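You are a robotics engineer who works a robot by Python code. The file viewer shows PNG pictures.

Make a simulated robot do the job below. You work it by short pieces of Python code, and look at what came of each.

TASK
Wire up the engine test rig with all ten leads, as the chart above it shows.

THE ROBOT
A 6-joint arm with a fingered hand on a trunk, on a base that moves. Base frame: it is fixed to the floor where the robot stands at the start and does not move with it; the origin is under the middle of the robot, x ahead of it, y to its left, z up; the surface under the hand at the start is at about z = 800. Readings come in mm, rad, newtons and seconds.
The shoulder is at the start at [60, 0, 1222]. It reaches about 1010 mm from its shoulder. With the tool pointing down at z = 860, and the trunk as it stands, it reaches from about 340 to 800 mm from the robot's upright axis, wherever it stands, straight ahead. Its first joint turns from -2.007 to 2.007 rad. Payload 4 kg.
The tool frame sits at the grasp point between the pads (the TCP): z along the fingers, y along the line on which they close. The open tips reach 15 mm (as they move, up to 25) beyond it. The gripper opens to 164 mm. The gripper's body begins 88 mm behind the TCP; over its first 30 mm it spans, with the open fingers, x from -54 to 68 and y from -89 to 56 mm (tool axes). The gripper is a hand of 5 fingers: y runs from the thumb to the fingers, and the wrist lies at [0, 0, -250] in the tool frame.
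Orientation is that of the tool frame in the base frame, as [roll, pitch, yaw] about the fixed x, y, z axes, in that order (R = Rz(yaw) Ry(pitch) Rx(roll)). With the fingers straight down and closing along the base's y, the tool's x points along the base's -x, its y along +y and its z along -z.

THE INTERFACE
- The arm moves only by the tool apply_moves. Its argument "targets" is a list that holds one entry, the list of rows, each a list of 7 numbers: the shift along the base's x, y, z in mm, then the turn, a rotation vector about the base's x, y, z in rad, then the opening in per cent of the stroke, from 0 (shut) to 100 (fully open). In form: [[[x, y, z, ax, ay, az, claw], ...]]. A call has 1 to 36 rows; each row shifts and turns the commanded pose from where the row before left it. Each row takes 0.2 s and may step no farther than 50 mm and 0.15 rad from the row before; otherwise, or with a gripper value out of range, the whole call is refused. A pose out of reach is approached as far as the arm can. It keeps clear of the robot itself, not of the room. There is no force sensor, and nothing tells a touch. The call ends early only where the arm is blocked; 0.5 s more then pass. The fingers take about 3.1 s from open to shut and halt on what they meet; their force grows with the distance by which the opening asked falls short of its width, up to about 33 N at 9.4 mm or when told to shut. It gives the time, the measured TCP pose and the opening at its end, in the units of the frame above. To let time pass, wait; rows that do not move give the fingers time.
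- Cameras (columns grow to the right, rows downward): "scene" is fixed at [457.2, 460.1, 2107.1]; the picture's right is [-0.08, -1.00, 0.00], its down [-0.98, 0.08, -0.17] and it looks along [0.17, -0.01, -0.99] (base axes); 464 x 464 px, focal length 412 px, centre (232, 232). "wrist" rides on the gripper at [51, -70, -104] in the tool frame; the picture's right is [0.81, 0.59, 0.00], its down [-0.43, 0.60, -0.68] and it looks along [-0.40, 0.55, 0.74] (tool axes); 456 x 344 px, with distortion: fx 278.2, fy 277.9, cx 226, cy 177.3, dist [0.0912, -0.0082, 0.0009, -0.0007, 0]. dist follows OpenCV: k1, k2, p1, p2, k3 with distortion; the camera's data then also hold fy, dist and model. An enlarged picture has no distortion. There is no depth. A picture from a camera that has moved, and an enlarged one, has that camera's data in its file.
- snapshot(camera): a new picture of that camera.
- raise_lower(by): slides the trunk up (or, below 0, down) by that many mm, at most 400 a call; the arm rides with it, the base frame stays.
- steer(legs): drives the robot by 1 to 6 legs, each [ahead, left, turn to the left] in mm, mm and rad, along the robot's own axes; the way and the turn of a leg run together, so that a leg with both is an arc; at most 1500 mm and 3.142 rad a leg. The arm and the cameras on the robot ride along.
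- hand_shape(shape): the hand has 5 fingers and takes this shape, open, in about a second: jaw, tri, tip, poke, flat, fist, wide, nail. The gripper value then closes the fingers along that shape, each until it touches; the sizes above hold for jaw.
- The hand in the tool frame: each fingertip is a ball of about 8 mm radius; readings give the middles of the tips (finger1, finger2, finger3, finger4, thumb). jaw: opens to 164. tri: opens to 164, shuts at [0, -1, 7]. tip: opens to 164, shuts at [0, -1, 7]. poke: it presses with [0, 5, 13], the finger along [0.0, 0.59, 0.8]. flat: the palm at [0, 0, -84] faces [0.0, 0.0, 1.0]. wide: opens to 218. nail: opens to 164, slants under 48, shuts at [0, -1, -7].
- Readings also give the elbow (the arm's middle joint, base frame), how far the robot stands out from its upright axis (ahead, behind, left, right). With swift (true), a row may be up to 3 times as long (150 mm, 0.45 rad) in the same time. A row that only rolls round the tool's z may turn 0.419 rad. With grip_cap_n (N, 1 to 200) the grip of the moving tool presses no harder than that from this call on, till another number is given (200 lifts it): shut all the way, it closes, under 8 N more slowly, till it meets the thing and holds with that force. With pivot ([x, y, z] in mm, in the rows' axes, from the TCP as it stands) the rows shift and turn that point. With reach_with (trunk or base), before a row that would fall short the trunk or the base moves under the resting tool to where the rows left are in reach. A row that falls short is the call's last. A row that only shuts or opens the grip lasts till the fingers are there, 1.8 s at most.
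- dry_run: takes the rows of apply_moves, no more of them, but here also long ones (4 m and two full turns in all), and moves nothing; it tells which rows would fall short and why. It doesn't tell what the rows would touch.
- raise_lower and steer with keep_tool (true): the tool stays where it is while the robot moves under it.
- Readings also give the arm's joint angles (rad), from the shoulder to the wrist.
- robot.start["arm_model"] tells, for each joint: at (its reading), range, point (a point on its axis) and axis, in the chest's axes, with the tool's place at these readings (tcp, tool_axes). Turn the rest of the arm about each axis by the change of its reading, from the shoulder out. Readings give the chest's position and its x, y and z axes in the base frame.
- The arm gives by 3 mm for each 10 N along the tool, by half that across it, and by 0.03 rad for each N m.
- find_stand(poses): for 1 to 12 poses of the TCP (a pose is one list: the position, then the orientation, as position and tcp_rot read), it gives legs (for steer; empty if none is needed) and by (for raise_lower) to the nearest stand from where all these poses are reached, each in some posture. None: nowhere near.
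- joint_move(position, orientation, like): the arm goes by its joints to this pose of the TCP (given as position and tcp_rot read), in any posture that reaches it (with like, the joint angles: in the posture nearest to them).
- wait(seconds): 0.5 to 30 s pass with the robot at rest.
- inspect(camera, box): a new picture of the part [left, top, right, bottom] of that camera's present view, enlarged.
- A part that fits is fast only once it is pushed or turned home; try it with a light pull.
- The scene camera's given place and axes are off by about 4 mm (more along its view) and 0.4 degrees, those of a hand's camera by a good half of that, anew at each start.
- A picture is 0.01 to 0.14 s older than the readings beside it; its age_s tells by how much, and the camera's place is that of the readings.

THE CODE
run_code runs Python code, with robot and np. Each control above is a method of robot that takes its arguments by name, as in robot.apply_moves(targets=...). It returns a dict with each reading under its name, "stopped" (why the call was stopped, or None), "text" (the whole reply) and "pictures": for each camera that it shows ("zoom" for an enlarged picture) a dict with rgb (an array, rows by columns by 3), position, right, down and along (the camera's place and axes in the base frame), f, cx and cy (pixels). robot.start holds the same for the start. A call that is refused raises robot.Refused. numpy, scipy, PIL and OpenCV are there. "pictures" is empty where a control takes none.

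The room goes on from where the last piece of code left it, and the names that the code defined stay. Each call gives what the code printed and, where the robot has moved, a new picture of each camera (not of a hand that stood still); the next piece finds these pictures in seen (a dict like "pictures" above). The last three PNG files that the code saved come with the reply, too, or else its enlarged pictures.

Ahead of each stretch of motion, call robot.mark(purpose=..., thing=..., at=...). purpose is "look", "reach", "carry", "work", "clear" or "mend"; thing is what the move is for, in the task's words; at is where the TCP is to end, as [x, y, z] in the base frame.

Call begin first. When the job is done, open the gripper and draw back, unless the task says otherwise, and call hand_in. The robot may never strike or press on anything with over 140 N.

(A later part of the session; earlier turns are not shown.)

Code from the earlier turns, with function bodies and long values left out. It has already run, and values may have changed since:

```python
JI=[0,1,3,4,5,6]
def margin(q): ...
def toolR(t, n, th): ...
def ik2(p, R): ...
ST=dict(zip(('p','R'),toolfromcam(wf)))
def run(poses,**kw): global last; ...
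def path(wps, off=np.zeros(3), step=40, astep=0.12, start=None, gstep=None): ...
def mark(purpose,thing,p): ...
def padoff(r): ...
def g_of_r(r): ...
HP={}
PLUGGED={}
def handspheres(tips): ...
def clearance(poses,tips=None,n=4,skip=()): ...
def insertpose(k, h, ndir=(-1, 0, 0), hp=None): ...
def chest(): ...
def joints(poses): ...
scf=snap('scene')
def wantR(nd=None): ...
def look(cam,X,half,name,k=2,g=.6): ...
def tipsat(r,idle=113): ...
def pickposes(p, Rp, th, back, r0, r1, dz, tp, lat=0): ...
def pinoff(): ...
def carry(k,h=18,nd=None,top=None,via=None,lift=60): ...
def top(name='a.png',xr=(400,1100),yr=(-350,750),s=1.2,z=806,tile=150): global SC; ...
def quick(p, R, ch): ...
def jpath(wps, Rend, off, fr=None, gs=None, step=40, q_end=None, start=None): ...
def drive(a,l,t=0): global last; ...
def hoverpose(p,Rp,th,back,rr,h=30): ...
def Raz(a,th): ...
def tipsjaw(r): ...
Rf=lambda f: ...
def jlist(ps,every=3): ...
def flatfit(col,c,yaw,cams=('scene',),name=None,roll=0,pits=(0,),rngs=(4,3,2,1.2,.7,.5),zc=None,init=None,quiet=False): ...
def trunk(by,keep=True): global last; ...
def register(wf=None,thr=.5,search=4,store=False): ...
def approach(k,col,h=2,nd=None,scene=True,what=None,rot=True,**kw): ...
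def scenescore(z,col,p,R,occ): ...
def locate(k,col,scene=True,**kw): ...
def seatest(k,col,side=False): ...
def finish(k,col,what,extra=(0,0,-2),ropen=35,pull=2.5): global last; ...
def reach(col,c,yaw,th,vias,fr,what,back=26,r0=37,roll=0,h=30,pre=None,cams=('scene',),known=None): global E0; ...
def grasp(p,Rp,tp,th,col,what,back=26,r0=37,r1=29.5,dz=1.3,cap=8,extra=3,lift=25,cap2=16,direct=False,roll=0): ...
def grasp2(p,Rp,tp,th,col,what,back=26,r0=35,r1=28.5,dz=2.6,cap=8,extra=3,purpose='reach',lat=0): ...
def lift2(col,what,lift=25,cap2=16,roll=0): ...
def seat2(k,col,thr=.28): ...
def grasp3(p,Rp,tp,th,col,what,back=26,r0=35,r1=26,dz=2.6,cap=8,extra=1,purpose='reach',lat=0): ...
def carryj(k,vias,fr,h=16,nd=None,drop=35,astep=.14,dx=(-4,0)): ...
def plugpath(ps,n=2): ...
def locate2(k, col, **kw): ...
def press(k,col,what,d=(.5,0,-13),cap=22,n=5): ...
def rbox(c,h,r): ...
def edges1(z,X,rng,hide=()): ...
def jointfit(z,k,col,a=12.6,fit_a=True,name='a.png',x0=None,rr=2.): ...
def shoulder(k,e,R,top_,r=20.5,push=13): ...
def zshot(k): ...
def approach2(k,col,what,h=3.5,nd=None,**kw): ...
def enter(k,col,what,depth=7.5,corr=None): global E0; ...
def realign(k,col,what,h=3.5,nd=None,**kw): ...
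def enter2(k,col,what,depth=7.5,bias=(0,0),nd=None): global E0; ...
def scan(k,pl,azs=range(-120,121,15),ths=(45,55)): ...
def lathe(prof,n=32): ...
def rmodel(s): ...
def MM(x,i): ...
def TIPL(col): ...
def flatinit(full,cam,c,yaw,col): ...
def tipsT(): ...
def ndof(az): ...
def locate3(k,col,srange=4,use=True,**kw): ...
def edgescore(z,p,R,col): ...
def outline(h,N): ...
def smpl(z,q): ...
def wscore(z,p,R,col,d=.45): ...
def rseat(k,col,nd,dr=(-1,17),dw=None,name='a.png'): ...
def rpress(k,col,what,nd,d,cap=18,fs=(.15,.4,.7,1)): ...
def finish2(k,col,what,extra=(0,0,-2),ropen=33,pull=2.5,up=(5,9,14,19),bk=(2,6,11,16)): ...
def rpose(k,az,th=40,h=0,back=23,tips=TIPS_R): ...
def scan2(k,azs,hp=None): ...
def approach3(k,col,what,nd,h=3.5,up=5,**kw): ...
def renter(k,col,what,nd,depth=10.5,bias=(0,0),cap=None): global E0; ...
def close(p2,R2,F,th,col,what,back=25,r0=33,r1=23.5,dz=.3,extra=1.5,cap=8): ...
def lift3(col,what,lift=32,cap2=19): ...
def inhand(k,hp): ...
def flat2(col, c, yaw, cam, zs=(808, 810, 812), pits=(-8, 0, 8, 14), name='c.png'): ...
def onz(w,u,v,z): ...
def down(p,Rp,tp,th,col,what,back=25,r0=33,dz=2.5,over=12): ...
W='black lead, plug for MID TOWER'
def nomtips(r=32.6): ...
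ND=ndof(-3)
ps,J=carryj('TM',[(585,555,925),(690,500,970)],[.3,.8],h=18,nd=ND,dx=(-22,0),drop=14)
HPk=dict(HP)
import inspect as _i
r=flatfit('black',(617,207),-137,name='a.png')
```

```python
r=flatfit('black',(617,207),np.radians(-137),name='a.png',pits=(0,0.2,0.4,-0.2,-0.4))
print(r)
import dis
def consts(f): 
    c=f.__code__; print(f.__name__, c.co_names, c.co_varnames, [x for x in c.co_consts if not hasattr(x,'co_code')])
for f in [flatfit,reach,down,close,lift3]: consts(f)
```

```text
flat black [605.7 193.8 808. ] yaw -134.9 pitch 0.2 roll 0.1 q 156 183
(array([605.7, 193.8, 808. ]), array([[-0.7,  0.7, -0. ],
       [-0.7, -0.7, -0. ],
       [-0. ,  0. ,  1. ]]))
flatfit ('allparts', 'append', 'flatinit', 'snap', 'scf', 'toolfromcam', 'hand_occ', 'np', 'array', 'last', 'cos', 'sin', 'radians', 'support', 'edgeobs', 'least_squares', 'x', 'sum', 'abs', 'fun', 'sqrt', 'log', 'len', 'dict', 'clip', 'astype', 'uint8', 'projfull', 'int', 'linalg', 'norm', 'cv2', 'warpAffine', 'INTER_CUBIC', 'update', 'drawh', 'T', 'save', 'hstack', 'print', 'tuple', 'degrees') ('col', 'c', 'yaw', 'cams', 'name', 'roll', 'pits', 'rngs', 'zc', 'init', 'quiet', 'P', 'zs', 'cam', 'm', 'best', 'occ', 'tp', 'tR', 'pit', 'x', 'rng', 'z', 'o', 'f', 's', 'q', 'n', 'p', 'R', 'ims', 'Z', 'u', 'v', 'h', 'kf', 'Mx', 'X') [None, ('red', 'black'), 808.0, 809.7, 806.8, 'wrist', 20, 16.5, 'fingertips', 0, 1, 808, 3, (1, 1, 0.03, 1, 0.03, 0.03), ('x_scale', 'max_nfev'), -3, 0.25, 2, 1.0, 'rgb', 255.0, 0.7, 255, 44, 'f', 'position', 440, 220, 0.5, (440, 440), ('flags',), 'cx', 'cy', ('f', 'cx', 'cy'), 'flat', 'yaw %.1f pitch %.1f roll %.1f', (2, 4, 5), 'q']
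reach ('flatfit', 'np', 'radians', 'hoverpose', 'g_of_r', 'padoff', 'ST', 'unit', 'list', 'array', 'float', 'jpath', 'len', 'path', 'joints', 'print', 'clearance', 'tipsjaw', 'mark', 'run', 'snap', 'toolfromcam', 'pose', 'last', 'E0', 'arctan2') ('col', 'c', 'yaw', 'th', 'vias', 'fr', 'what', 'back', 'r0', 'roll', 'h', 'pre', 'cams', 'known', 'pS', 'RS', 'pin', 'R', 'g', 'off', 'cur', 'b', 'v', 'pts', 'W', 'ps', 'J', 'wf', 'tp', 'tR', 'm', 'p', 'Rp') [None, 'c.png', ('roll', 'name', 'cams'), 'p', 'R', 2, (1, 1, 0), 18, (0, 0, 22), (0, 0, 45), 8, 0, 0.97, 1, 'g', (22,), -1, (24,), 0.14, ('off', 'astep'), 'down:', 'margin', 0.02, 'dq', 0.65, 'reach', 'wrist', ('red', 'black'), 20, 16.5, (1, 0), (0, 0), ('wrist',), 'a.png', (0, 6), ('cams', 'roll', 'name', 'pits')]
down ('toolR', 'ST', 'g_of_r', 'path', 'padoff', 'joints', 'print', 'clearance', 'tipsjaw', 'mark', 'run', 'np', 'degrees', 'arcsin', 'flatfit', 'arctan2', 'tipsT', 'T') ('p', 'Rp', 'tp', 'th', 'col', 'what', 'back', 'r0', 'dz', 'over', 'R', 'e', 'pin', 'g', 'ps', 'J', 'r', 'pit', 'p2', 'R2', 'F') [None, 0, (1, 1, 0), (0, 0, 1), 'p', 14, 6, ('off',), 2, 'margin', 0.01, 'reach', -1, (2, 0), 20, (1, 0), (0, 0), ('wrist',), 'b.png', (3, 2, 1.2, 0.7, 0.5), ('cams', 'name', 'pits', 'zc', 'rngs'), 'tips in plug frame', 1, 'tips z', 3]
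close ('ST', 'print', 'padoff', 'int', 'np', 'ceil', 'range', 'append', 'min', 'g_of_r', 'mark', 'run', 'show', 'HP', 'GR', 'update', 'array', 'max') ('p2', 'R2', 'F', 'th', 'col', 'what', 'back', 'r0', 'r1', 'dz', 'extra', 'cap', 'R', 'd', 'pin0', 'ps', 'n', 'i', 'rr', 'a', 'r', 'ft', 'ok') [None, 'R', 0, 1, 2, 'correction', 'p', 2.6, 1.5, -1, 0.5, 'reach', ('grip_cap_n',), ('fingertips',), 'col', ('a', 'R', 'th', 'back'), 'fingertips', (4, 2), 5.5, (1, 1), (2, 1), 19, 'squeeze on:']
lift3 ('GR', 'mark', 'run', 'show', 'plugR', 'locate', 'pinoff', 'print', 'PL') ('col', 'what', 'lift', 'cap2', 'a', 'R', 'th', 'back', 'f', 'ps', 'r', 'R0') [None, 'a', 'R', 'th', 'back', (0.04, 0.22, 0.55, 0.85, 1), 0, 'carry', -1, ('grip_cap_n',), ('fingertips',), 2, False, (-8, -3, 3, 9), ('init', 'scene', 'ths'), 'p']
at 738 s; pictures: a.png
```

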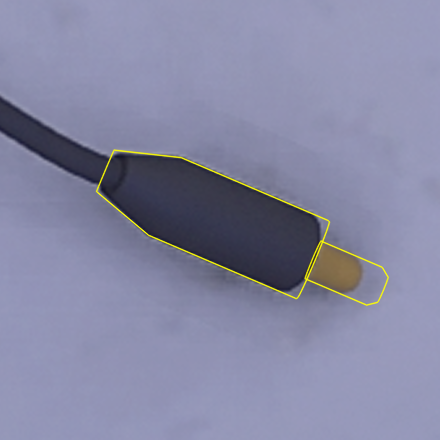

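```python
r=flatfit('black',(617,207),np.radians(-137),name='a.png',pits=(15,30,45,-15,-30),zc=818)
print(r)
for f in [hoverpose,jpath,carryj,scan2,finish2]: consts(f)
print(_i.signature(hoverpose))
```

```text
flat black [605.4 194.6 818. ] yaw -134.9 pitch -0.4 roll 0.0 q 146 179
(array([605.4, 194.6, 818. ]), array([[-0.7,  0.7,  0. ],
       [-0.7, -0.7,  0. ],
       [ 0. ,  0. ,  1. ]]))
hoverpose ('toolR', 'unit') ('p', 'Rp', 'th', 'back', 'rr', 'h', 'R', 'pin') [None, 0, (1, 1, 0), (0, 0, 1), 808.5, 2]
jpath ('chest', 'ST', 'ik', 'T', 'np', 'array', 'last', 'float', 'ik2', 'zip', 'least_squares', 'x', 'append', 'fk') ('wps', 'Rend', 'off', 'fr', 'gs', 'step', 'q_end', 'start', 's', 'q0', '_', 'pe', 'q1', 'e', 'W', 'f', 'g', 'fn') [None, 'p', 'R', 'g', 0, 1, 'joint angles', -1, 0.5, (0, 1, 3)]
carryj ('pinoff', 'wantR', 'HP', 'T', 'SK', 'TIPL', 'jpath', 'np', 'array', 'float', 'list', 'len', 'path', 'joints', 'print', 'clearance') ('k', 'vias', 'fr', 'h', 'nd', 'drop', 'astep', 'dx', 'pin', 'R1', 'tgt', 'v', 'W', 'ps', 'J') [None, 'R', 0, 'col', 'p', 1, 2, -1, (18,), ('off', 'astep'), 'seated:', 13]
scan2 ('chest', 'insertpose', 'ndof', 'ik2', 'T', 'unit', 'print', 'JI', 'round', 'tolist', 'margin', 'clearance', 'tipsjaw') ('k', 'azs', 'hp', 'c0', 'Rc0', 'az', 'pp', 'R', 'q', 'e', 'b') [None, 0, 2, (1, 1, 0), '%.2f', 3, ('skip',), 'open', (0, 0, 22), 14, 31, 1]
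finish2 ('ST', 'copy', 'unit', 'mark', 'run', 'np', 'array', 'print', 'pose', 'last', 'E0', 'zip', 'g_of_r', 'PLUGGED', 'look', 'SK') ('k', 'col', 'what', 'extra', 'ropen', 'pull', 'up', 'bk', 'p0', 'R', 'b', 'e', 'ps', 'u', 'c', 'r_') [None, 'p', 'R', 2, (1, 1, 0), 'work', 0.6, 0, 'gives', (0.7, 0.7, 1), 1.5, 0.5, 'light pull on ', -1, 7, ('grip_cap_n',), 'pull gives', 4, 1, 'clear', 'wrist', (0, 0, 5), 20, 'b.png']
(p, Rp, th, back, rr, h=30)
at 738 s; pictures: a.png
```

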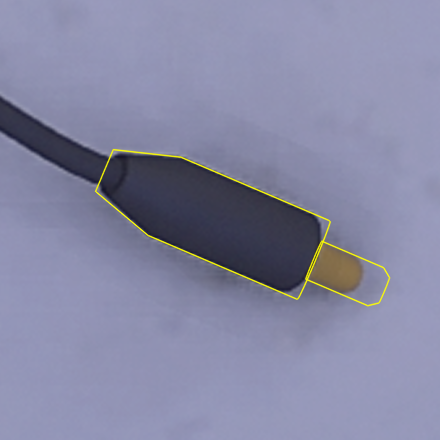

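```python
p0=ST['p'].copy(); R0=ST['R'].copy(); b=-R0[:,2]; g0=ST['g']
print(g0, b)
ps=[(p0+b*d+np.array([-dx,0,0]),R0,g0) for d,dx in [(8,1),(22,4),(40,10),(58,20),(70,32)]]
print(clearance(ps,skip=('TM',)))
J=joints(ps); print(J[-1] if hasattr(J,'__len__') else J)
```

```text
29.268292682926827 [-0.6  0.1  0.8]
[('plugTM', (12.6, 'f3', 0)), ('plugTA', (26.2, 'f2', 0)), ('plugTB', (29.2, 'f3', 0)), ('TD', (32.3, 'f5', 0))]
Traceback (most recent call last):
  File "code237", line 5, in <module>
    J=joints(ps); print(J[-1] if hasattr(J,'__len__') else J)
                        ~^^^^
KeyError: -1
at 738 s; pictures: none, as the robot has not moved
```

```python
print(J)
mark('clear',W,ps[-1][0]); run(ps)
top('c.png',(480,950),(50,650),1.8,808)
```

```text
{'err': np.float64(0.0), 'margin': np.float64(0.66), 'j6min': np.float64(0.47), 'dq': np.float64(0.06), 'end': [-0.66, 0.44, 0.0, 1.9, -0.97, 0.53, 1.48]}
t 739.0 err [-0.8 -0.7 -1.5] rot mrad [-1.3 -1.8  4.4] w 46.4 q [-0.663, 0.436, 0.0, 1.911, -0.984, 0.525, 1.494]
at 739 s; pictures: scene, wrist, c.png
```

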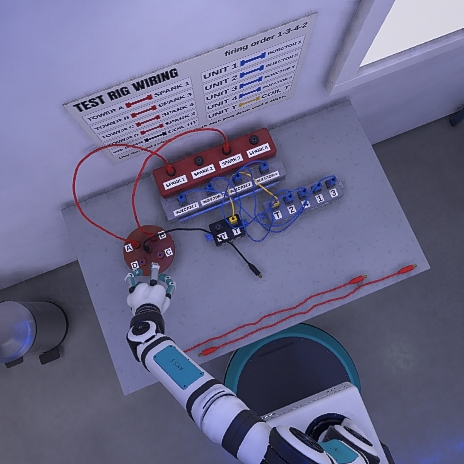

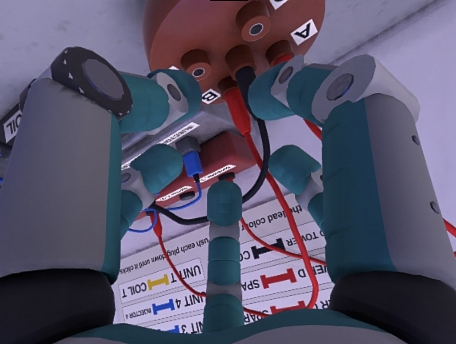

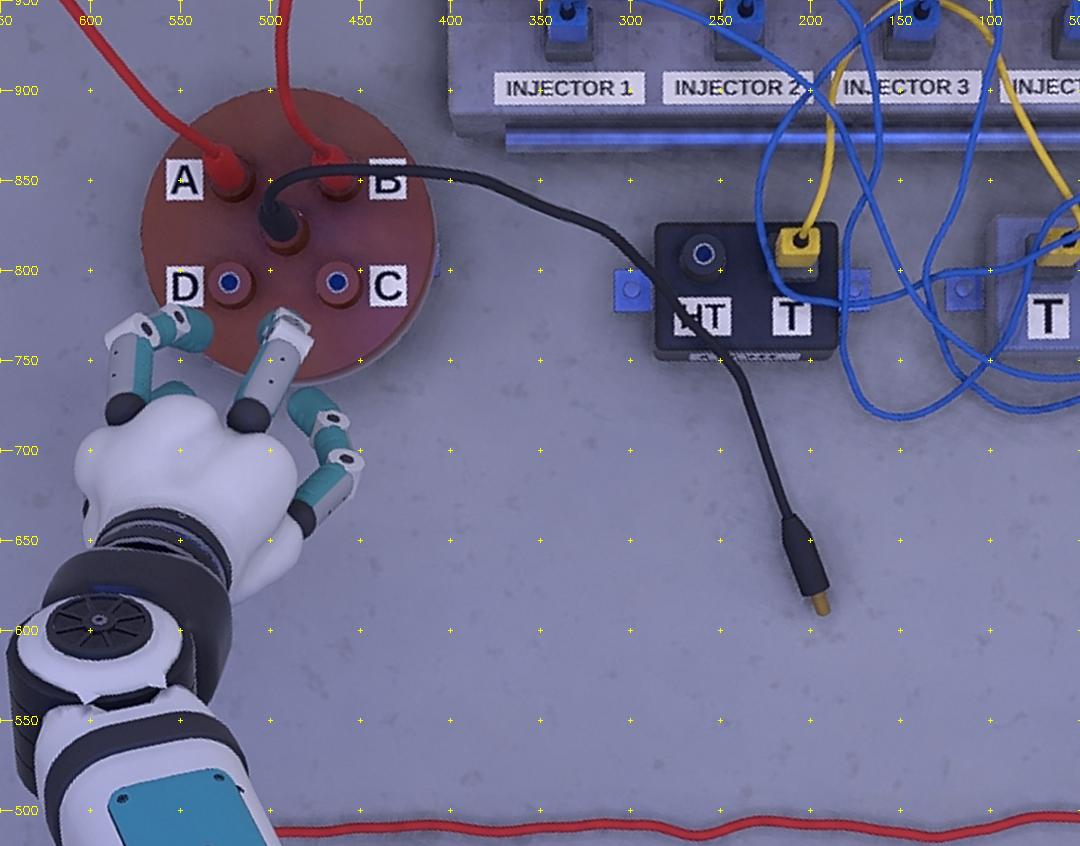

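```python
r=flatfit('black',(640,202),np.radians(-162),name='a.png',pits=(0,15,30,-15,-30))
print(r)
look('scene',np.array([700,230,830.]),130,'b.png')
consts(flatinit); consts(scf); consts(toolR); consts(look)
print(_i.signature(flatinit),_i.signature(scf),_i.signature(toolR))
dis.dis(flatfit)
```

```text
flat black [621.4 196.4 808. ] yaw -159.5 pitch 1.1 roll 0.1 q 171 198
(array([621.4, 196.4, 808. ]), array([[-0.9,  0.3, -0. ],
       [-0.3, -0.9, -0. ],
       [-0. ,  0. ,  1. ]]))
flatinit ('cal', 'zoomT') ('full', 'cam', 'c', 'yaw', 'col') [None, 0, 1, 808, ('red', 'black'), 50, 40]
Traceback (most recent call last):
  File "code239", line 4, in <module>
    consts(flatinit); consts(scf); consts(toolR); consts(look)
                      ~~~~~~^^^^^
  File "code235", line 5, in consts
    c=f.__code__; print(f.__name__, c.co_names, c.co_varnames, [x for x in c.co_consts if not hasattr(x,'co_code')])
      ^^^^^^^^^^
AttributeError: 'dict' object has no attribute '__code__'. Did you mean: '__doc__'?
at 739 s; pictures: a.png, b.png
```

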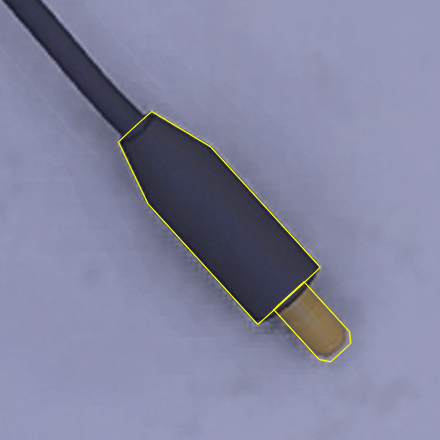

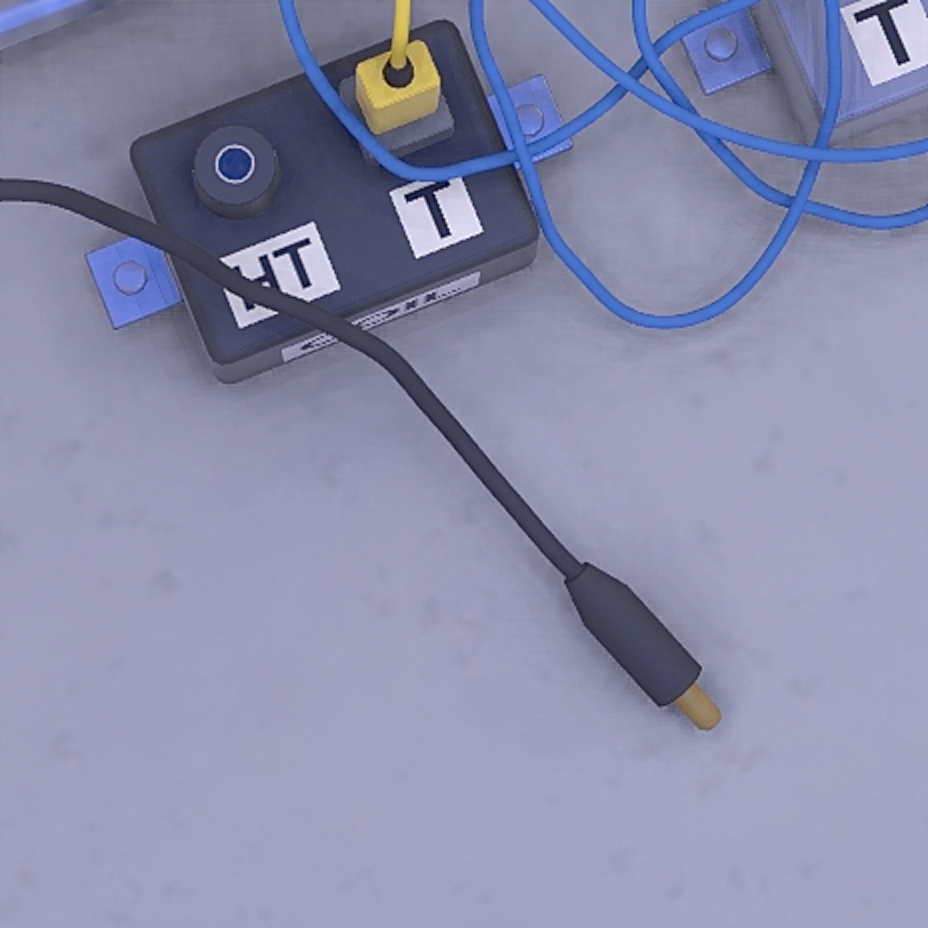

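```python
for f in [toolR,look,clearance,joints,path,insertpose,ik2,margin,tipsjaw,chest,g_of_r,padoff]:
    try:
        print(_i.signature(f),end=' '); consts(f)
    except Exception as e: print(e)
dis.dis(clearance)
```

```text
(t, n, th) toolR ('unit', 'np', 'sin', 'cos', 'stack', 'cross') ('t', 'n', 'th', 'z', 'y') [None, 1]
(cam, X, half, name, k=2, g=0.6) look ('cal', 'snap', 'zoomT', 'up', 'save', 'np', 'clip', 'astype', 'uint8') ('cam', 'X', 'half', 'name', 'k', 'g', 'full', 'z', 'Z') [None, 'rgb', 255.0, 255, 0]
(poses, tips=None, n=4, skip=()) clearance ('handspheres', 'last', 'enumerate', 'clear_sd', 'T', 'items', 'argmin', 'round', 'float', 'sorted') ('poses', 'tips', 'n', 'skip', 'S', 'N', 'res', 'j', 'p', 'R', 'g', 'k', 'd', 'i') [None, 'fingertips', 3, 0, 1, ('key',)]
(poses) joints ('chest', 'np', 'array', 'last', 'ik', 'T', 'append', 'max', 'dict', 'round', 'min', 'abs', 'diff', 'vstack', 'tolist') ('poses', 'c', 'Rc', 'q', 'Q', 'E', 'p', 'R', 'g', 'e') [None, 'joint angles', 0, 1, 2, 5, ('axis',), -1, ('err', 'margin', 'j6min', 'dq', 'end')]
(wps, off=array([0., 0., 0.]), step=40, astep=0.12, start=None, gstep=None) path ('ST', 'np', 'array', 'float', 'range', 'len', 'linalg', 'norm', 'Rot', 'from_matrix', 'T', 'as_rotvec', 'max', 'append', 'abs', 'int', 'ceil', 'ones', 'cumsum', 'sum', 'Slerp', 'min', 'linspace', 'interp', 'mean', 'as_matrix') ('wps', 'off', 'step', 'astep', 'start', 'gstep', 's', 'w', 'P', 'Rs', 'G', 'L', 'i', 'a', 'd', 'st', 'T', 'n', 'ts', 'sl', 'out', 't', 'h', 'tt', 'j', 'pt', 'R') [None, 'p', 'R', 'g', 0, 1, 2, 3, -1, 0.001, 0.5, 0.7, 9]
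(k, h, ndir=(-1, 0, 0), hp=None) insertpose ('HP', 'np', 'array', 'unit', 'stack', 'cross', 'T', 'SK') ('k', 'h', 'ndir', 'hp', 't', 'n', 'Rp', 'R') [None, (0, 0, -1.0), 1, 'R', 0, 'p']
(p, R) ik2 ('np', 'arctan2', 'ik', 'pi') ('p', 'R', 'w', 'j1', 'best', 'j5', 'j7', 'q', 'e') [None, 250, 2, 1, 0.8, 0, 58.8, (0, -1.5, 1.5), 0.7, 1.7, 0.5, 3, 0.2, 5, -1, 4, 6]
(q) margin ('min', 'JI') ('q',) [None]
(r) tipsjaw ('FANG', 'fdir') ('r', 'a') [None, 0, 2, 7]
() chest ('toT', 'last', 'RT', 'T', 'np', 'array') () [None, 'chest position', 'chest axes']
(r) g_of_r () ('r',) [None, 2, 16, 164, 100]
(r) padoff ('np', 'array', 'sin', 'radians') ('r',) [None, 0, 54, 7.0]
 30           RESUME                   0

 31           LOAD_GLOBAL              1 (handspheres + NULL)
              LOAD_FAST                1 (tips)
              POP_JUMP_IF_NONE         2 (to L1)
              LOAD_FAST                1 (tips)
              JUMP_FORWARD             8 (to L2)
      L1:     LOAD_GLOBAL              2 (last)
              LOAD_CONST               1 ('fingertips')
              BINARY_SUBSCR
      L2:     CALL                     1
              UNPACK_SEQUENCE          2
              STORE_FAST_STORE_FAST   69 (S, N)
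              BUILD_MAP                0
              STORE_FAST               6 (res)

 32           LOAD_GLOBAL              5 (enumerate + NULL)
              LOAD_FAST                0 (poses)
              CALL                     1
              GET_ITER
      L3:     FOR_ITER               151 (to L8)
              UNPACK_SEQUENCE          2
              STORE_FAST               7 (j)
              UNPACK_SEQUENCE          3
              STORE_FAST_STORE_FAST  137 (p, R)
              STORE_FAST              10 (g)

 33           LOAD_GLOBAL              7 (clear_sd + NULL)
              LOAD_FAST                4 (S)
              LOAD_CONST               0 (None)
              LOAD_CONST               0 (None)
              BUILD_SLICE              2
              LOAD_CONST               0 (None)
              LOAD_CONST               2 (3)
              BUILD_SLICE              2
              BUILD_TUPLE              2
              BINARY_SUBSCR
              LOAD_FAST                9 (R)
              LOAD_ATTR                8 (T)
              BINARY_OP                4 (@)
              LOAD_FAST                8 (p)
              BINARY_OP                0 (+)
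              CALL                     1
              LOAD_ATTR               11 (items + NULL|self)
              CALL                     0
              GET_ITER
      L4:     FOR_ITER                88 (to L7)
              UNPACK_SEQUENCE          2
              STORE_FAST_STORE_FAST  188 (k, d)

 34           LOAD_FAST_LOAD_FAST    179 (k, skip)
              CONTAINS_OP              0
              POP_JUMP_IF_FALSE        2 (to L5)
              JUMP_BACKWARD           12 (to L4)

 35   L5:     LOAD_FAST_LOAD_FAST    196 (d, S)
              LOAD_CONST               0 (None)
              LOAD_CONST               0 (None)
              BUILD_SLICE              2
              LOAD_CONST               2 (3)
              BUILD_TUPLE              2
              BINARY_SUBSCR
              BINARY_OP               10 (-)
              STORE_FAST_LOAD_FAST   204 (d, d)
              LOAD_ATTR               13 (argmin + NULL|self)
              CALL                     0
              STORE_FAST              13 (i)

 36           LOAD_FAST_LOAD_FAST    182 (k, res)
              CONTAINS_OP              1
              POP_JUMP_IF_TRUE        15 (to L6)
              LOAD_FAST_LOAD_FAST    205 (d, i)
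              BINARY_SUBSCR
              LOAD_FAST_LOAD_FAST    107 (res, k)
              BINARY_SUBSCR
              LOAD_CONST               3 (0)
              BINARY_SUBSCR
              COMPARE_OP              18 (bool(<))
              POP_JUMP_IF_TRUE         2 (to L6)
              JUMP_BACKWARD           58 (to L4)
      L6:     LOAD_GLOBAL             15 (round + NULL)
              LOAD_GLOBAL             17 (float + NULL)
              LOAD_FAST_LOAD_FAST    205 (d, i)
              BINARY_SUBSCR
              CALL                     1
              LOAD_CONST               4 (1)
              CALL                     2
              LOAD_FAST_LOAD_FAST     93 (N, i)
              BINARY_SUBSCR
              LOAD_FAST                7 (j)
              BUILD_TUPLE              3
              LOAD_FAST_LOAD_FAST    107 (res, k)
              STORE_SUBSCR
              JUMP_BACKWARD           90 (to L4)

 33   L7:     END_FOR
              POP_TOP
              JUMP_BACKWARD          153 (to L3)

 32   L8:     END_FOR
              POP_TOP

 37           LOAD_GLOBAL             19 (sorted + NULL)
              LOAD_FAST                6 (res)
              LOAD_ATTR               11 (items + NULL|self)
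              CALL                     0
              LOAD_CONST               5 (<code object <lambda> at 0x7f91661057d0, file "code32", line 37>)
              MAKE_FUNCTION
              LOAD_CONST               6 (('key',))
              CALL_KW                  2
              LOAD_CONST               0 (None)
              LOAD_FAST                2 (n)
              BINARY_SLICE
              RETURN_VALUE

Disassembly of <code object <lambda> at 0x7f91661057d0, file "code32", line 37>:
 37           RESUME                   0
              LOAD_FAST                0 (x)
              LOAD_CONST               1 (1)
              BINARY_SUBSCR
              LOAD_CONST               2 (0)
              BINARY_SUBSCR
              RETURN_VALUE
at 739 s; pictures: none, as the robot has not moved
```

```python
pS,RS=r
c0,Rc0=chest()
print(JI)
S_,N_=handspheres(tipsjaw(33)); print(list(zip(N_,np.round(S_).tolist()))[-25:])
for thd in (42,45,47,50,55,60):
  for h in (0,30):
    pin,R=hoverpose(pS,RS,np.radians(thd),26,33,h=h)[:2]
    pt=pin-R@padoff(33)
    q,e=ik2(Rc0.T@(pt-c0),Rc0.T@R)
    print(thd,h,np.round(pt),np.round(q,2).tolist(),'e %.2f'%e,'m %.2f'%margin(q),clearance([(pt,R,0)],tips=tipsjaw(33)))
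```

```text
[0, 1, 3, 4, 5, 6]
[('f4', [-41.0, -13.0, -5.0, 9.0]), ('f4', [-36.0, -12.0, 1.0, 8.0]), ('f4', [-31.0, -10.0, 7.0, 8.0]), ('palm', [-38.0, -12.0, -98.0, 17.0]), ('palm', [-38.0, -12.0, -115.0, 17.0]), ('palm', [-38.0, -12.0, -130.0, 17.0]), ('f5', [0.0, -51.0, -78.0, 10.0]), ('f5', [0.0, -55.0, -68.0, 10.0]), ('f5', [0.0, -58.0, -58.0, 10.0]), ('f5', [0.0, -61.0, -49.0, 10.0]), ('f5', [0.0, -65.0, -39.0, 10.0]), ('f5', [0.0, -59.0, -29.0, 9.0]), ('f5', [0.0, -53.0, -20.0, 9.0]), ('f5', [0.0, -48.0, -10.0, 9.0]), ('f5', [0.0, -43.0, -5.0, 9.0]), ('f5', [0.0, -38.0, 1.0, 8.0]), ('f5', [0.0, -33.0, 7.0, 8.0]), ('palm', [0.0, -40.0, -98.0, 17.0]), ('palm', [0.0, -40.0, -115.0, 17.0]), ('palm', [0.0, -40.0, -130.0, 17.0]), ('cam', [51.0, -70.0, -104.0, 19.0]), ('cam', [54.0, -74.0, -112.0, 19.0]), ('wrist', [0.0, 0.0, -160.0, 48.0]), ('wrist', [0.0, 0.0, -200.0, 48.0]), ('wrist', [0.0, 0.0, -250.0, 48.0])]
42 0 [632. 200. 832.] [-0.1, 1.04, 0.0, 1.36, -0.18, 1.46, -0.18] e 0.00 m -0.05 [('table', (0.5, 'f2', 0)), ('coil', (20.1, 'f3', 0)), ('plugCT', (30.6, 'wrist', 0)), ('CT', (42.4, 'palm', 0))]
42 30 [632. 200. 862.] [-0.1, 0.98, 0.0, 1.39, -0.18, 1.5, -0.19] e 0.00 m -0.08 [('table', (30.5, 'f2', 0)), ('coil', (31.5, 'f3', 0)), ('plugCT', (40.5, 'palm', 0)), ('CT', (61.5, 'f3', 0))]
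45 0 [633. 201. 832.] [-0.1, 1.08, 0.0, 1.3, -0.19, 1.53, -0.18] e 0.00 m -0.12 [('table', (0.5, 'f2', 0)), ('coil', (16.4, 'f3', 0)), ('plugCT', (23.4, 'wrist', 0)), ('CT', (35.5, 'palm', 0))]
45 30 [633. 201. 862.] [-0.1, 1.02, 0.0, 1.33, -0.19, 1.56, -0.19] e 0.00 m -0.15 [('coil', (29.3, 'f3', 0)), ('table', (30.5, 'f2', 0)), ('plugCT', (34.2, 'palm', 0)), ('CT', (56.4, 'palm', 0))]
47 0 [633. 201. 833.] [-0.1, 1.1, 0.0, 1.26, -0.19, 1.58, -0.18] e 0.00 m -0.16 [('table', (0.5, 'f2', 0)), ('coil', (14.2, 'f3', 0)), ('plugCT', (18.8, 'wrist', 0)), ('CT', (30.8, 'palm', 0))]
47 30 [633. 201. 863.] [-0.1, 1.04, 0.0, 1.29, -0.19, 1.61, -0.19] e 0.00 m -0.19 [('coil', (27.3, 'f3', 0)), ('plugCT', (30.1, 'palm', 0)), ('table', (30.5, 'f2', 0)), ('CT', (52.3, 'palm', 0))]
50 0 [635. 201. 833.] [-0.11, 1.15, 0.0, 1.2, -0.2, 1.65, -0.18] e 0.00 m -0.23 [('table', (0.5, 'f2', 0)), ('coil', (9.2, 'palm', 0)), ('plugCT', (12.3, 'wrist', 0)), ('CT', (23.9, 'palm', 0))]
50 30 [635. 201. 863.] [-0.11, 1.09, 0.0, 1.23, -0.2, 1.67, -0.19] e 0.00 m -0.26 [('plugCT', (24.4, 'palm', 0)), ('coil', (24.6, 'f3', 0)), ('table', (30.5, 'f2', 0)), ('CT', (46.1, 'palm', 0))]
55 0 [637. 202. 834.] [-0.11, 1.22, 0.0, 1.1, -0.21, 1.76, -0.19] e 0.00 m -0.35 [('table', (-0.3, 'f2', 0)), ('coil', (0.2, 'palm', 0)), ('plugCT', (1.7, 'wrist', 0)), ('CT', (12.7, 'palm', 0))]
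55 30 [637. 202. 864.] [-0.11, 1.16, 0.0, 1.13, -0.21, 1.79, -0.19] e 0.00 m -0.37 [('plugCT', (15.9, 'palm', 0)), ('coil', (19.3, 'f3', 0)), ('table', (29.7, 'f2', 0)), ('CT', (35.8, 'palm', 0))]
60 0 [639. 203. 835.] [-0.12, 1.31, 0.0, 0.98, -0.22, 1.88, -0.2] e 0.00 m -0.47 [('coil', (-8.7, 'palm', 0)), ('plugCT', (-7.6, 'wrist', 0)), ('table', (-2.1, 'f2', 0)), ('HT', (2.2, 'wrist', 0))]
60 30 [639. 203. 865.] [-0.12, 1.24, 0.0, 1.03, -0.23, 1.9, -0.2] e 0.00 m -0.49 [('plugCT', (7.0, 'palm', 0)), ('coil', (13.9, 'f3', 0)), ('CT', (24.6, 'palm', 0)), ('table', (27.9, 'f2', 0))]
at 739 s; pictures: none, as the robot has not moved
```

```python
print(HP)
for dzc in (0,60,120,180,240):
  cc=c0+np.array([0,0,dzc])
  s=''
  for thd in (38,42,45):
    for h in (0,30):
      pin,R=hoverpose(pS,RS,np.radians(thd),26,33,h=h)[:2]
      pt=pin-R@padoff(33)
      q,e=ik2(Rc0.T@(pt-cc),Rc0.T@R)
      s+=' | %d,%d: j4 %.2f j6 %.2f e%.1f m%.2f'%(thd,h,q[3],q[5],e,margin(q))
  print(dzc,s)
  for az in (-50,-35,-20,0,20,35):
    pp,R=insertpose('HT',0,ndof(az))[:2]
    q,e=ik2(Rc0.T@(pp-cc),Rc0.T@R)
    print('    az',az,np.round(q,2).tolist(),'e %.1f m %.2f'%(e,margin(q)))
```

```text
{'p': array([ 1.2, -3. , 50.9]), 'R': array([[ 0.1, -1. ,  0. ],
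       [-0.6, -0. , -0.8],
       [ 0.8,  0. , -0.6]]), 'col': 'black'}
0  | 38,0: j4 1.44 j6 1.37 e0.0 m0.04 | 38,30: j4 1.46 j6 1.41 e0.0 m0.01 | 42,0: j4 1.36 j6 1.46 e0.0 m-0.05 | 42,30: j4 1.39 j6 1.50 e0.0 m-0.08 | 45,0: j4 1.30 j6 1.53 e0.0 m-0.12 | 45,30: j4 1.33 j6 1.56 e0.0 m-0.15
    az -50 [-0.36, 0.72, 0.0, 1.66, -0.89, 0.8, 1.86] e 0.0 m 0.61
    az -35 [-0.33, 0.63, 0.0, 1.82, -1.05, 0.6, 1.78] e 0.0 m 0.75
    az -20 [-0.27, 0.57, 0.0, 1.94, -1.24, 0.4, 1.71] e 0.0 m 0.63
    az 0 [-0.16, 0.52, 0.0, 2.03, -1.63, 0.13, 1.72] e 0.0 m 0.54
    az 20 [-0.03, 0.52, 0.0, 2.02, 1.6, 0.14, -1.9] e 0.0 m 0.54
    az 35 [0.05, 0.55, 0.0, 1.96, 1.3, 0.34, -1.89] e 0.0 m 0.60
60  | 38,0: j4 1.37 j6 1.31 e0.0 m0.11 | 38,30: j4 1.41 j6 1.34 e0.0 m0.08 | 42,0: j4 1.29 j6 1.40 e0.0 m0.01 | 42,30: j4 1.33 j6 1.43 e0.0 m-0.02 | 45,0: j4 1.23 j6 1.48 e0.0 m-0.06 | 45,30: j4 1.27 j6 1.50 e0.0 m-0.09
    az -50 [-0.36, 0.83, 0.0, 1.64, -0.96, 0.74, 1.97] e 0.0 m 0.67
    az -35 [-0.33, 0.76, 0.0, 1.8, -1.19, 0.55, 1.95] e 0.0 m 0.77
    az -20 [-0.27, 0.7, 0.0, 1.92, -1.5, 0.38, 1.99] e 0.0 m 0.65
    az 0 [-0.16, 0.66, 0.0, 2.0, -2.33, 0.18, 2.42] e 0.0 m 0.54
    az 20 [-0.03, 0.66, 0.0, 2.0, 2.27, 0.19, -2.58] e 0.0 m 0.43
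    az 35 [0.05, 0.69, 0.0, 1.94, 1.62, 0.33, -2.22] e 0.0 m 0.63
120  | 38,0: j4 1.28 j6 1.26 e0.0 m0.15 | 38,30: j4 1.33 j6 1.28 e0.0 m0.13 | 42,0: j4 1.19 j6 1.37 e0.0 m0.05 | 42,30: j4 1.24 j6 1.38 e0.0 m0.03 | 45,0: j4 1.11 j6 1.45 e0.0 m-0.03 | 45,30: j4 1.17 j6 1.46 e0.0 m-0.05
    az -50 [-0.36, 0.96, 0.0, 1.59, -1.04, 0.7, 2.07] e 0.0 m 0.71
    az -35 [-0.33, 0.89, 0.0, 1.75, -1.33, 0.53, 2.11] e 0.0 m 0.82
    az -20 [-0.27, 0.84, 0.0, 1.87, -1.74, 0.38, 2.25] e 0.0 m 0.70
    az 0 [-0.16, 0.81, 0.0, 1.95, -2.61, 0.26, 2.71] e 0.0 m 0.25
    az 20 [-0.03, 0.81, 0.0, 1.95, 2.56, 0.26, -2.88] e 0.0 m 0.13
    az 35 [0.05, 0.83, 0.0, 1.89, 1.89, 0.35, -2.51] e 0.0 m 0.49
180  | 38,0: j4 1.15 j6 1.24 e0.0 m0.17 | 38,30: j4 1.22 j6 1.25 e0.0 m0.17 | 42,0: j4 1.04 j6 1.35 e0.0 m0.06 | 42,30: j4 1.12 j6 1.36 e0.0 m0.06 | 45,0: j4 0.95 j6 1.44 e0.0 m-0.03 | 45,30: j4 1.04 j6 1.44 e0.0 m-0.03
    az -50 [-0.36, 1.1, 0.0, 1.52, -1.11, 0.67, 2.16] e 0.0 m 0.74
    az -35 [-0.33, 1.04, 0.0, 1.68, -1.45, 0.51, 2.25] e 0.0 m 0.75
    az -20 [-0.27, 0.99, 0.0, 1.79, -1.92, 0.4, 2.44] e 0.0 m 0.56
    az 0 [-0.16, 0.96, 0.0, 1.88, -2.73, 0.33, 2.84] e 0.0 m 0.13
    az 20 [-0.03, 0.96, 0.0, 1.88, 2.69, 0.33, -3.01] e 0.0 m -0.01
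    az 35 [0.05, 0.98, 0.0, 1.82, 2.08, 0.38, -2.71] e 0.0 m 0.29
240  | 38,0: j4 0.97 j6 1.25 e0.0 m0.17 | 38,30: j4 1.07 j6 1.24 e0.0 m0.18 | 42,0: j4 0.83 j6 1.37 e0.0 m0.04 | 42,30: j4 0.95 j6 1.36 e0.0 m0.06 | 45,0: j4 0.71 j6 1.48 e0.0 m-0.07 | 45,30: j4 0.85 j6 1.45 e0.0 m-0.04
    az -50 [-0.36, 1.25, 0.0, 1.41, -1.16, 0.65, 2.22] e 0.0 m 0.76
    az -35 [-0.33, 1.19, 0.0, 1.58, -1.54, 0.51, 2.35] e 0.0 m 0.65
    az -20 [-0.27, 1.15, 0.0, 1.7, -2.04, 0.42, 2.57] e 0.0 m 0.43
    az 0 [-0.16, 1.12, 0.0, 1.78, -2.79, 0.39, 2.9] e 0.0 m 0.07
    az 20 [-0.03, 1.12, 0.0, 1.78, 2.76, 0.39, -3.08] e 0.0 m -0.08
    az 35 [0.05, 1.14, 0.0, 1.72, 2.19, 0.41, -2.83] e 0.0 m 0.17
at 739 s; pictures: none, as the robot has not moved
```

```python
s=robot.snapshot(camera='wrist')
im=s['pictures']['wrist']['rgb']
from PIL import Image
Image.fromarray(im).resize((1368,1032),Image.LANCZOS).save('a.png')
top('c.png',(680,980),(50,450),2.6,850)
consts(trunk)
```

```text
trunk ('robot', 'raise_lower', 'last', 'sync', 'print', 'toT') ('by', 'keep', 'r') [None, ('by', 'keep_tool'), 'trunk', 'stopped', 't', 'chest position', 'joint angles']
at 739 s; pictures: a.png, c.png
```

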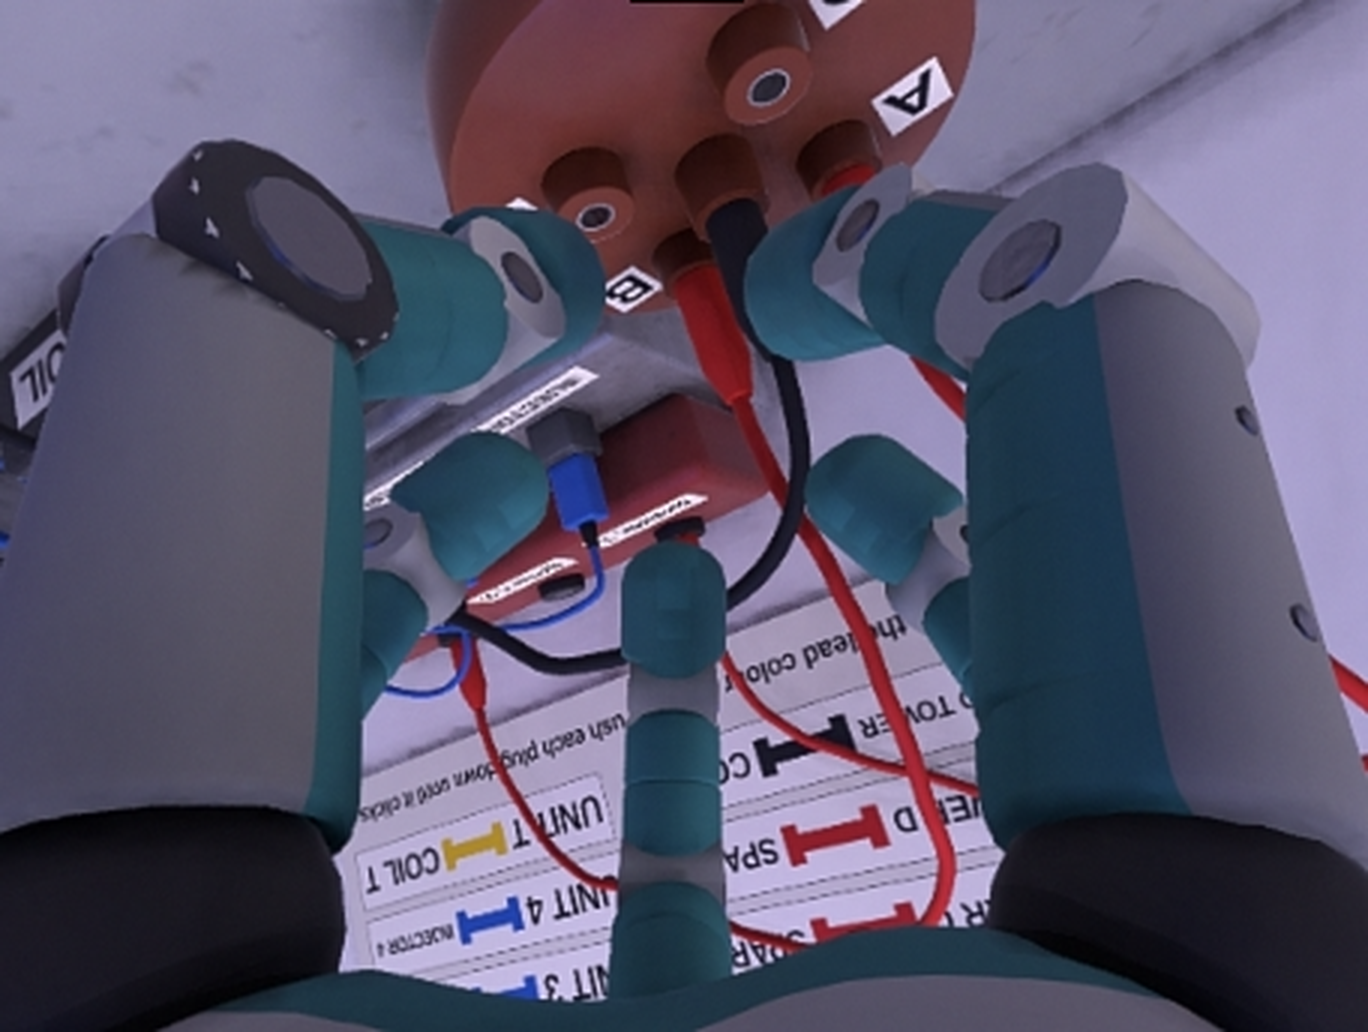

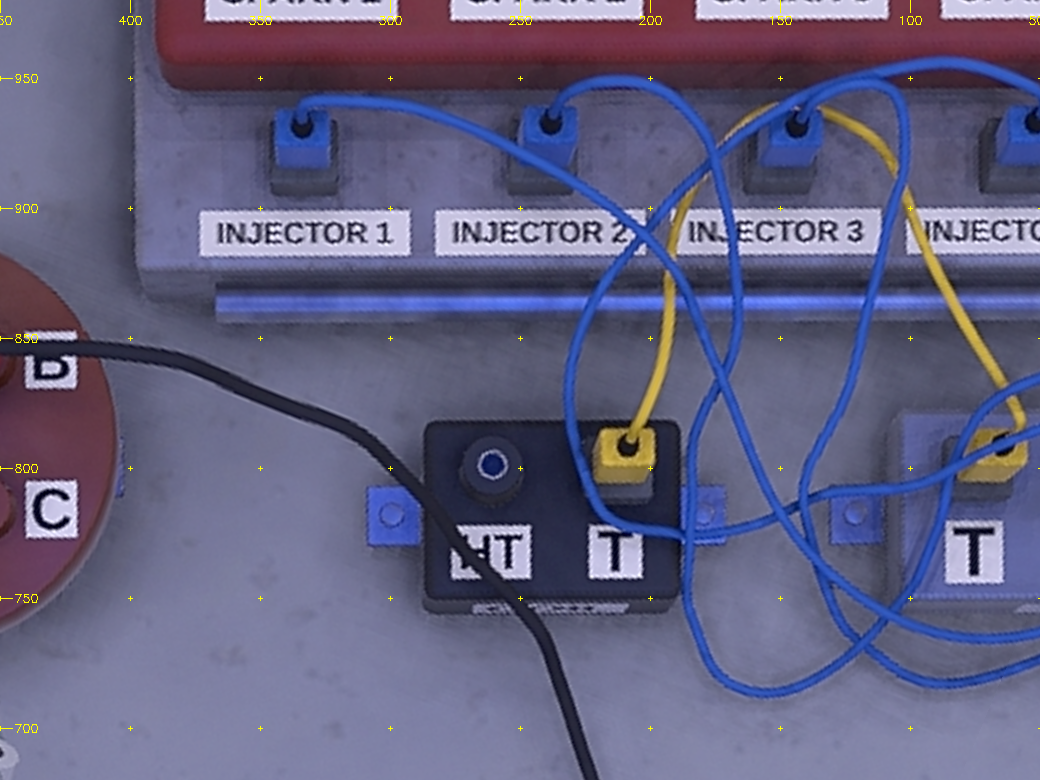

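```python
W='black lead, plug for COIL HT'
mark('reach',W,ST['p']); trunk(120,True)
th=np.radians(41)
pin,R=hoverpose(pS,RS,th,26,33,h=30)[:2]
off=padoff(33); cur=ST['p']+ST['R']@off
print(cur,pin)
Wp=jpath([np.array([665,410,975.]),np.array([625,270,925.]),pin],R,off,fr=(.3,.8,1),gs=[g_of_r(33)]*3)
ps=path(Wp,off=off,astep=.14)
print(len(ps),joints(ps),clearance(ps,tips=tipsjaw(33)))
for p_,R_,g_ in ps[::2]: print(np.round(p_),np.round(p_-250*R_[:,2]))
```

```text
trunk None 741.8 [ 105.4  206.2 1260.9] [-0.663, 0.681, 0.0, 1.901, -1.401, 0.438, 1.963]
[735.8 488.8 996. ] [645.7 205.5 838.5]
14 {'err': np.float64(0.0), 'margin': np.float64(0.05), 'j6min': np.float64(0.46), 'dq': np.float64(0.23), 'end': [-0.1, 1.22, 0.0, 1.26, -0.18, 1.36, -0.17]} [('table', (30.5, 'f2', 13)), ('coil', (32.3, 'f3', 13)), ('plugCT', (42.7, 'palm', 13)), ('CT', (62.8, 'f3', 13))]
[701. 478. 984.] [ 560.  508. 1189.]
[663. 434. 977.] [ 547.  504. 1187.]
[633. 389. 970.] [ 552.  492. 1183.]
[621. 343. 960.] [ 601.  458. 1182.]
[611. 298. 951.] [ 652.  423. 1163.]
[610. 253. 926.] [ 707.  370. 1125.]
[627. 211. 874.] [ 770.  280. 1067.]
at 742 s; pictures: scene, wrist
```

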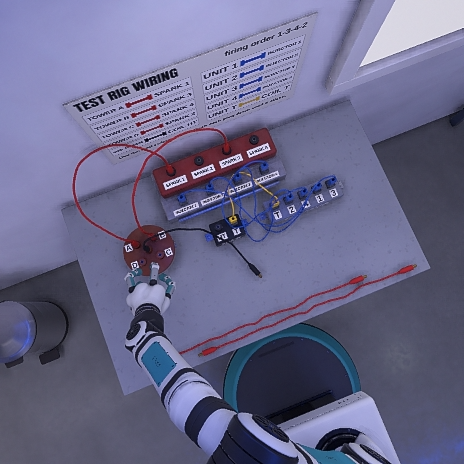

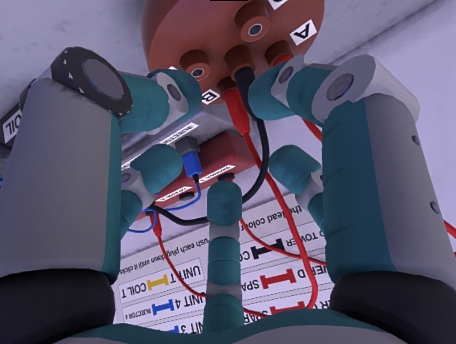

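```python
def src(f):
    out={}
    ln=None
    for ins in dis.get_instructions(f):
        if ins.starts_line: ln=ins.line_number
        a=ins.argrepr
        if ins.opname in('RESUME','PUSH_NULL','POP_TOP'): continue
        s={'BINARY_SUBSCR':'[]','BUILD_LIST':'L%s'%ins.arg,'BUILD_TUPLE':'T%s'%ins.arg,'CALL':'call%s'%ins.arg,'CALL_KW':'callkw%s'%ins.arg}.get(ins.opname)
        if s is None:
            s=('='+a if ins.opname.startswith('STORE') else ('.'+a if ins.opname=='LOAD_ATTR' else (a if a and not a.startswith('to ') else ins.opname.lower())))
        out.setdefault(ln,[]).append(s.replace(' + NULL|self','').replace(' + NULL',''))
    for k,v in out.items(): print(k,' '.join(v))
src(reach); src(down); src(close); src(lift3)
```

```text
3 known copy to_bool pop_jump_if_true flatfit col, c np .radians yaw call1 roll 'c.png' cams ('roll', 'name', 'cams') callkw6 unpack_sequence =pS, RS
4 hoverpose pS, RS th, back r0, h call6 unpack_sequence =pin =R g_of_r r0 call1 =g padoff r0 call1 =off
5 ST 'p' [] ST 'R' [] off @ + =cur unit ST 'R' [] None None build_slice 2 T2 [] L0 (1, 1, 0) list_extend * call1 unary_negative =b
6 pre pop_jump_if_not_none cur b 18 * + L0 (0, 0, 22) list_extend + L1 jump_forward pre =pre
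7 list pre call1 vias get_iter v swap L0 swap get_iter for_iter =v np .array v float call2 list_append jump_backward end_for swap =v + pin L0 (0, 0, 45) list_extend + 8 RS None None build_slice 0 T2 [] * - pin L2 + =pts swap =v reraise
8 jpath pts R off 0 L1 len pre call1 * list fr call1 + 0.97 1 L2 + ST 'g' [] L1 len pre call1 * g L1 len vias call1 2 + * + call5 =W
9 W 0 copy copy [] (22,) += swap swap = W -1 copy copy [] (24,) += swap swap =
10 path W off 0.14 ('off', 'astep') callkw3 =ps joints ps call1 =J print J len ps call1 clearance ps 1 None binary_slice tipsjaw r0 call1 call2 'down:' clearance ps -1 [] 0 [] 0 0 h L3 - R g T3 L1 tipsjaw r0 call1 call2 call5
11 J 'margin' [] 0.02 bool(>) pop_jump_if_false J 'dq' [] 0.65 bool(<) pop_jump_if_true load_assertion_error raise_varargs
12 mark 'reach' what ps -1 [] 0 [] call3 run ps call1 snap 'wrist' call1 =wf toolfromcam wf call1 unpack_sequence =tp =tR
13 pose last call1 0 [] ST 'p' [] - =E0
14 col ('red', 'black') contains_op pop_jump_if_false 20 jump_forward 16.5 =m
15 flatfit col, pS None 2 binary_slice m RS None 2 build_slice 0 T2 [] * - np .arctan2 RS (1, 0) [] RS (0, 0) [] call2 ('wrist',) roll 'a.png' (0, 6) ('cams', 'roll', 'name', 'pits') callkw7 unpack_sequence =p =Rp
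16 p Rp tp T3 return_value
None swap
3 toolR Rp None None build_slice 0 T2 [] L0 (1, 1, 0) list_extend * L0 (0, 0, 1) list_extend th call3 =R ST 'p' [] tp - =e, p Rp None None build_slice 0 T2 [] back * - 0 0 dz L3 + e + =pin g_of_r r0 call1 =g
4 path pin 0 0 over L3 + R, g 14 T4 pin, R g 6 T4 L2 padoff r0 call1 ('off',) callkw2 =ps joints ps call1 =J print J clearance ps tipsjaw r0 call1 2 call3 call2 J 'margin' [] 0.01 bool(>) pop_jump_if_true load_assertion_error raise_varargs
5 mark 'reach' what, ps -1 [] 0 [] call3 run ps call1 =r
6 np .degrees np .arcsin Rp (2, 0) [] call1 call1 unary_negative =pit
7 flatfit col, p None 2 binary_slice 20 Rp None 2 build_slice 0 T2 [] * - np .arctan2 Rp (1, 0) [] Rp (0, 0) [] call2 ('wrist',) 'b.png' pit T1 p 2 [] (3, 2, 1.2, 0.7, 0.5) ('cams', 'name', 'pits', 'zc', 'rngs') callkw8 unpack_sequence =p2 =R2
8 tipsT call0 =F print 'tips in plug frame' R2 .T F 1 [] p2 - @ R2 .T F 2 [] p2 - @ 'tips z' F 1 3 build_slice 2 T2 [] call5 p2 R2 F T3 return_value
9 ST 'R' [] =R, p2 R2 None None build_slice 0 T2 [] back * - 0 0 dz L3 + F 1 [] F 2 [] + 2 / - =d print 'correction' d call2 ST 'p' [] R padoff r0 call1 @ + =pin0 L0 =ps
10 int np .ceil r0, r1 - 2.6 / call1 call1 =n
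11 range 1 n 1 + call2 get_iter for_iter =i end_for
12 r0, r1 r0 - i * n / + =rr ps .append pin0, d min 1 i 1.5 / call2 * + R padoff rr call1 @ - R g_of_r rr call1 T3 call1 jump_backward
13 ps -1 [] 0 [] =a ps a 0 0 extra 0.5 * L3 - R g_of_r r1 2 - call1 T3 a 0 0 extra L3 - R 0 T3 a 0 0 extra L3 - R 0 T3 L3 += =ps
14 mark 'reach' what, ps -1 [] 0 [] call3 run ps, cap ('grip_cap_n',) callkw2 =r show r ('fingertips',) call2
15 col HP 'col' = GR .update a R, th back ('a', 'R', 'th', 'back') callkw4
16 np .array r 'fingertips' [] call1 =ft ft (4, 2) [] 5.5 < copy to_bool pop_jump_if_false max ft (1, 1) [] ft (2, 1) [] call2 19 < =ok
17 print 'squeeze on:' ok call2 ok return_value
2 GR 'a' [] GR 'R' [] GR 'th' [] GR 'back' [] T4 unpack_sequence =a, R =th, back
3 (0.04, 0.22, 0.55, 0.85, 1) get_iter f swap L0 swap get_iter for_iter =f, a 0 0 lift, f * L3 + R 0 T3 list_append jump_backward end_for =ps =f mark 'carry' what, ps -1 [] 0 [] call3 run ps, cap2 ('grip_cap_n',) callkw2 =r show r ('fingertips',) call2 swap =f reraise
4 plugR th call1 =R0 locate None col pinoff call0 R0 None None build_slice 0 T2 [] back * + 2 R0 None None build_slice 2 T2 [] * - R0 T2 False (-8, -3, 3, 9) ('init', 'scene', 'ths') callkw5 print PL 'p' [] call1 None
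None swap
at 742 s; pictures: none, as the robot has not moved
```

```python
THK=np.radians(41)
cur=ST['p']+ST['R']@padoff(33)
p,Rp,tp=reach('black',(640,202),-159.5,THK,[(665,400,972),(628,275,928)],(.3,.78),W,r0=33,back=26,pre=[cur+np.array([-14,-14,-2.])])
```

```text
flat black [621.3 196.4 808. ] yaw -159.5 pitch 1.0 roll 0.1 q 169 197
{'err': np.float64(0.0), 'margin': np.float64(0.05), 'j6min': np.float64(0.43), 'dq': np.float64(0.22), 'end': [-0.1, 1.22, 0.0, 1.26, -0.18, 1.36, -0.17]} 17 [('table', (30.5, 'f2', 15)), ('coil', (32.3, 'f3', 15)), ('plugCT', (42.8, 'palm', 15)), ('CT', (62.8, 'f3', 15))] down: [('table', (0.5, 'f2', 0)), ('coil', (21.4, 'f3', 0)), ('plugCT', (33.1, 'wrist', 0)), ('CT', (44.8, 'palm', 0))]
t 745.5 err [0.4 0.7 1.4] rot mrad [ 4.8 -1.4  0.6] w 47.8 q [-0.096, 1.21, 0.0, 1.278, -0.178, 1.353, -0.171]
flat black [620.9 195.8 807.1] yaw -158.1 pitch 17.2 roll -0.0 q 173 173
at 746 s; pictures: scene, wrist, c.png, a.png
```

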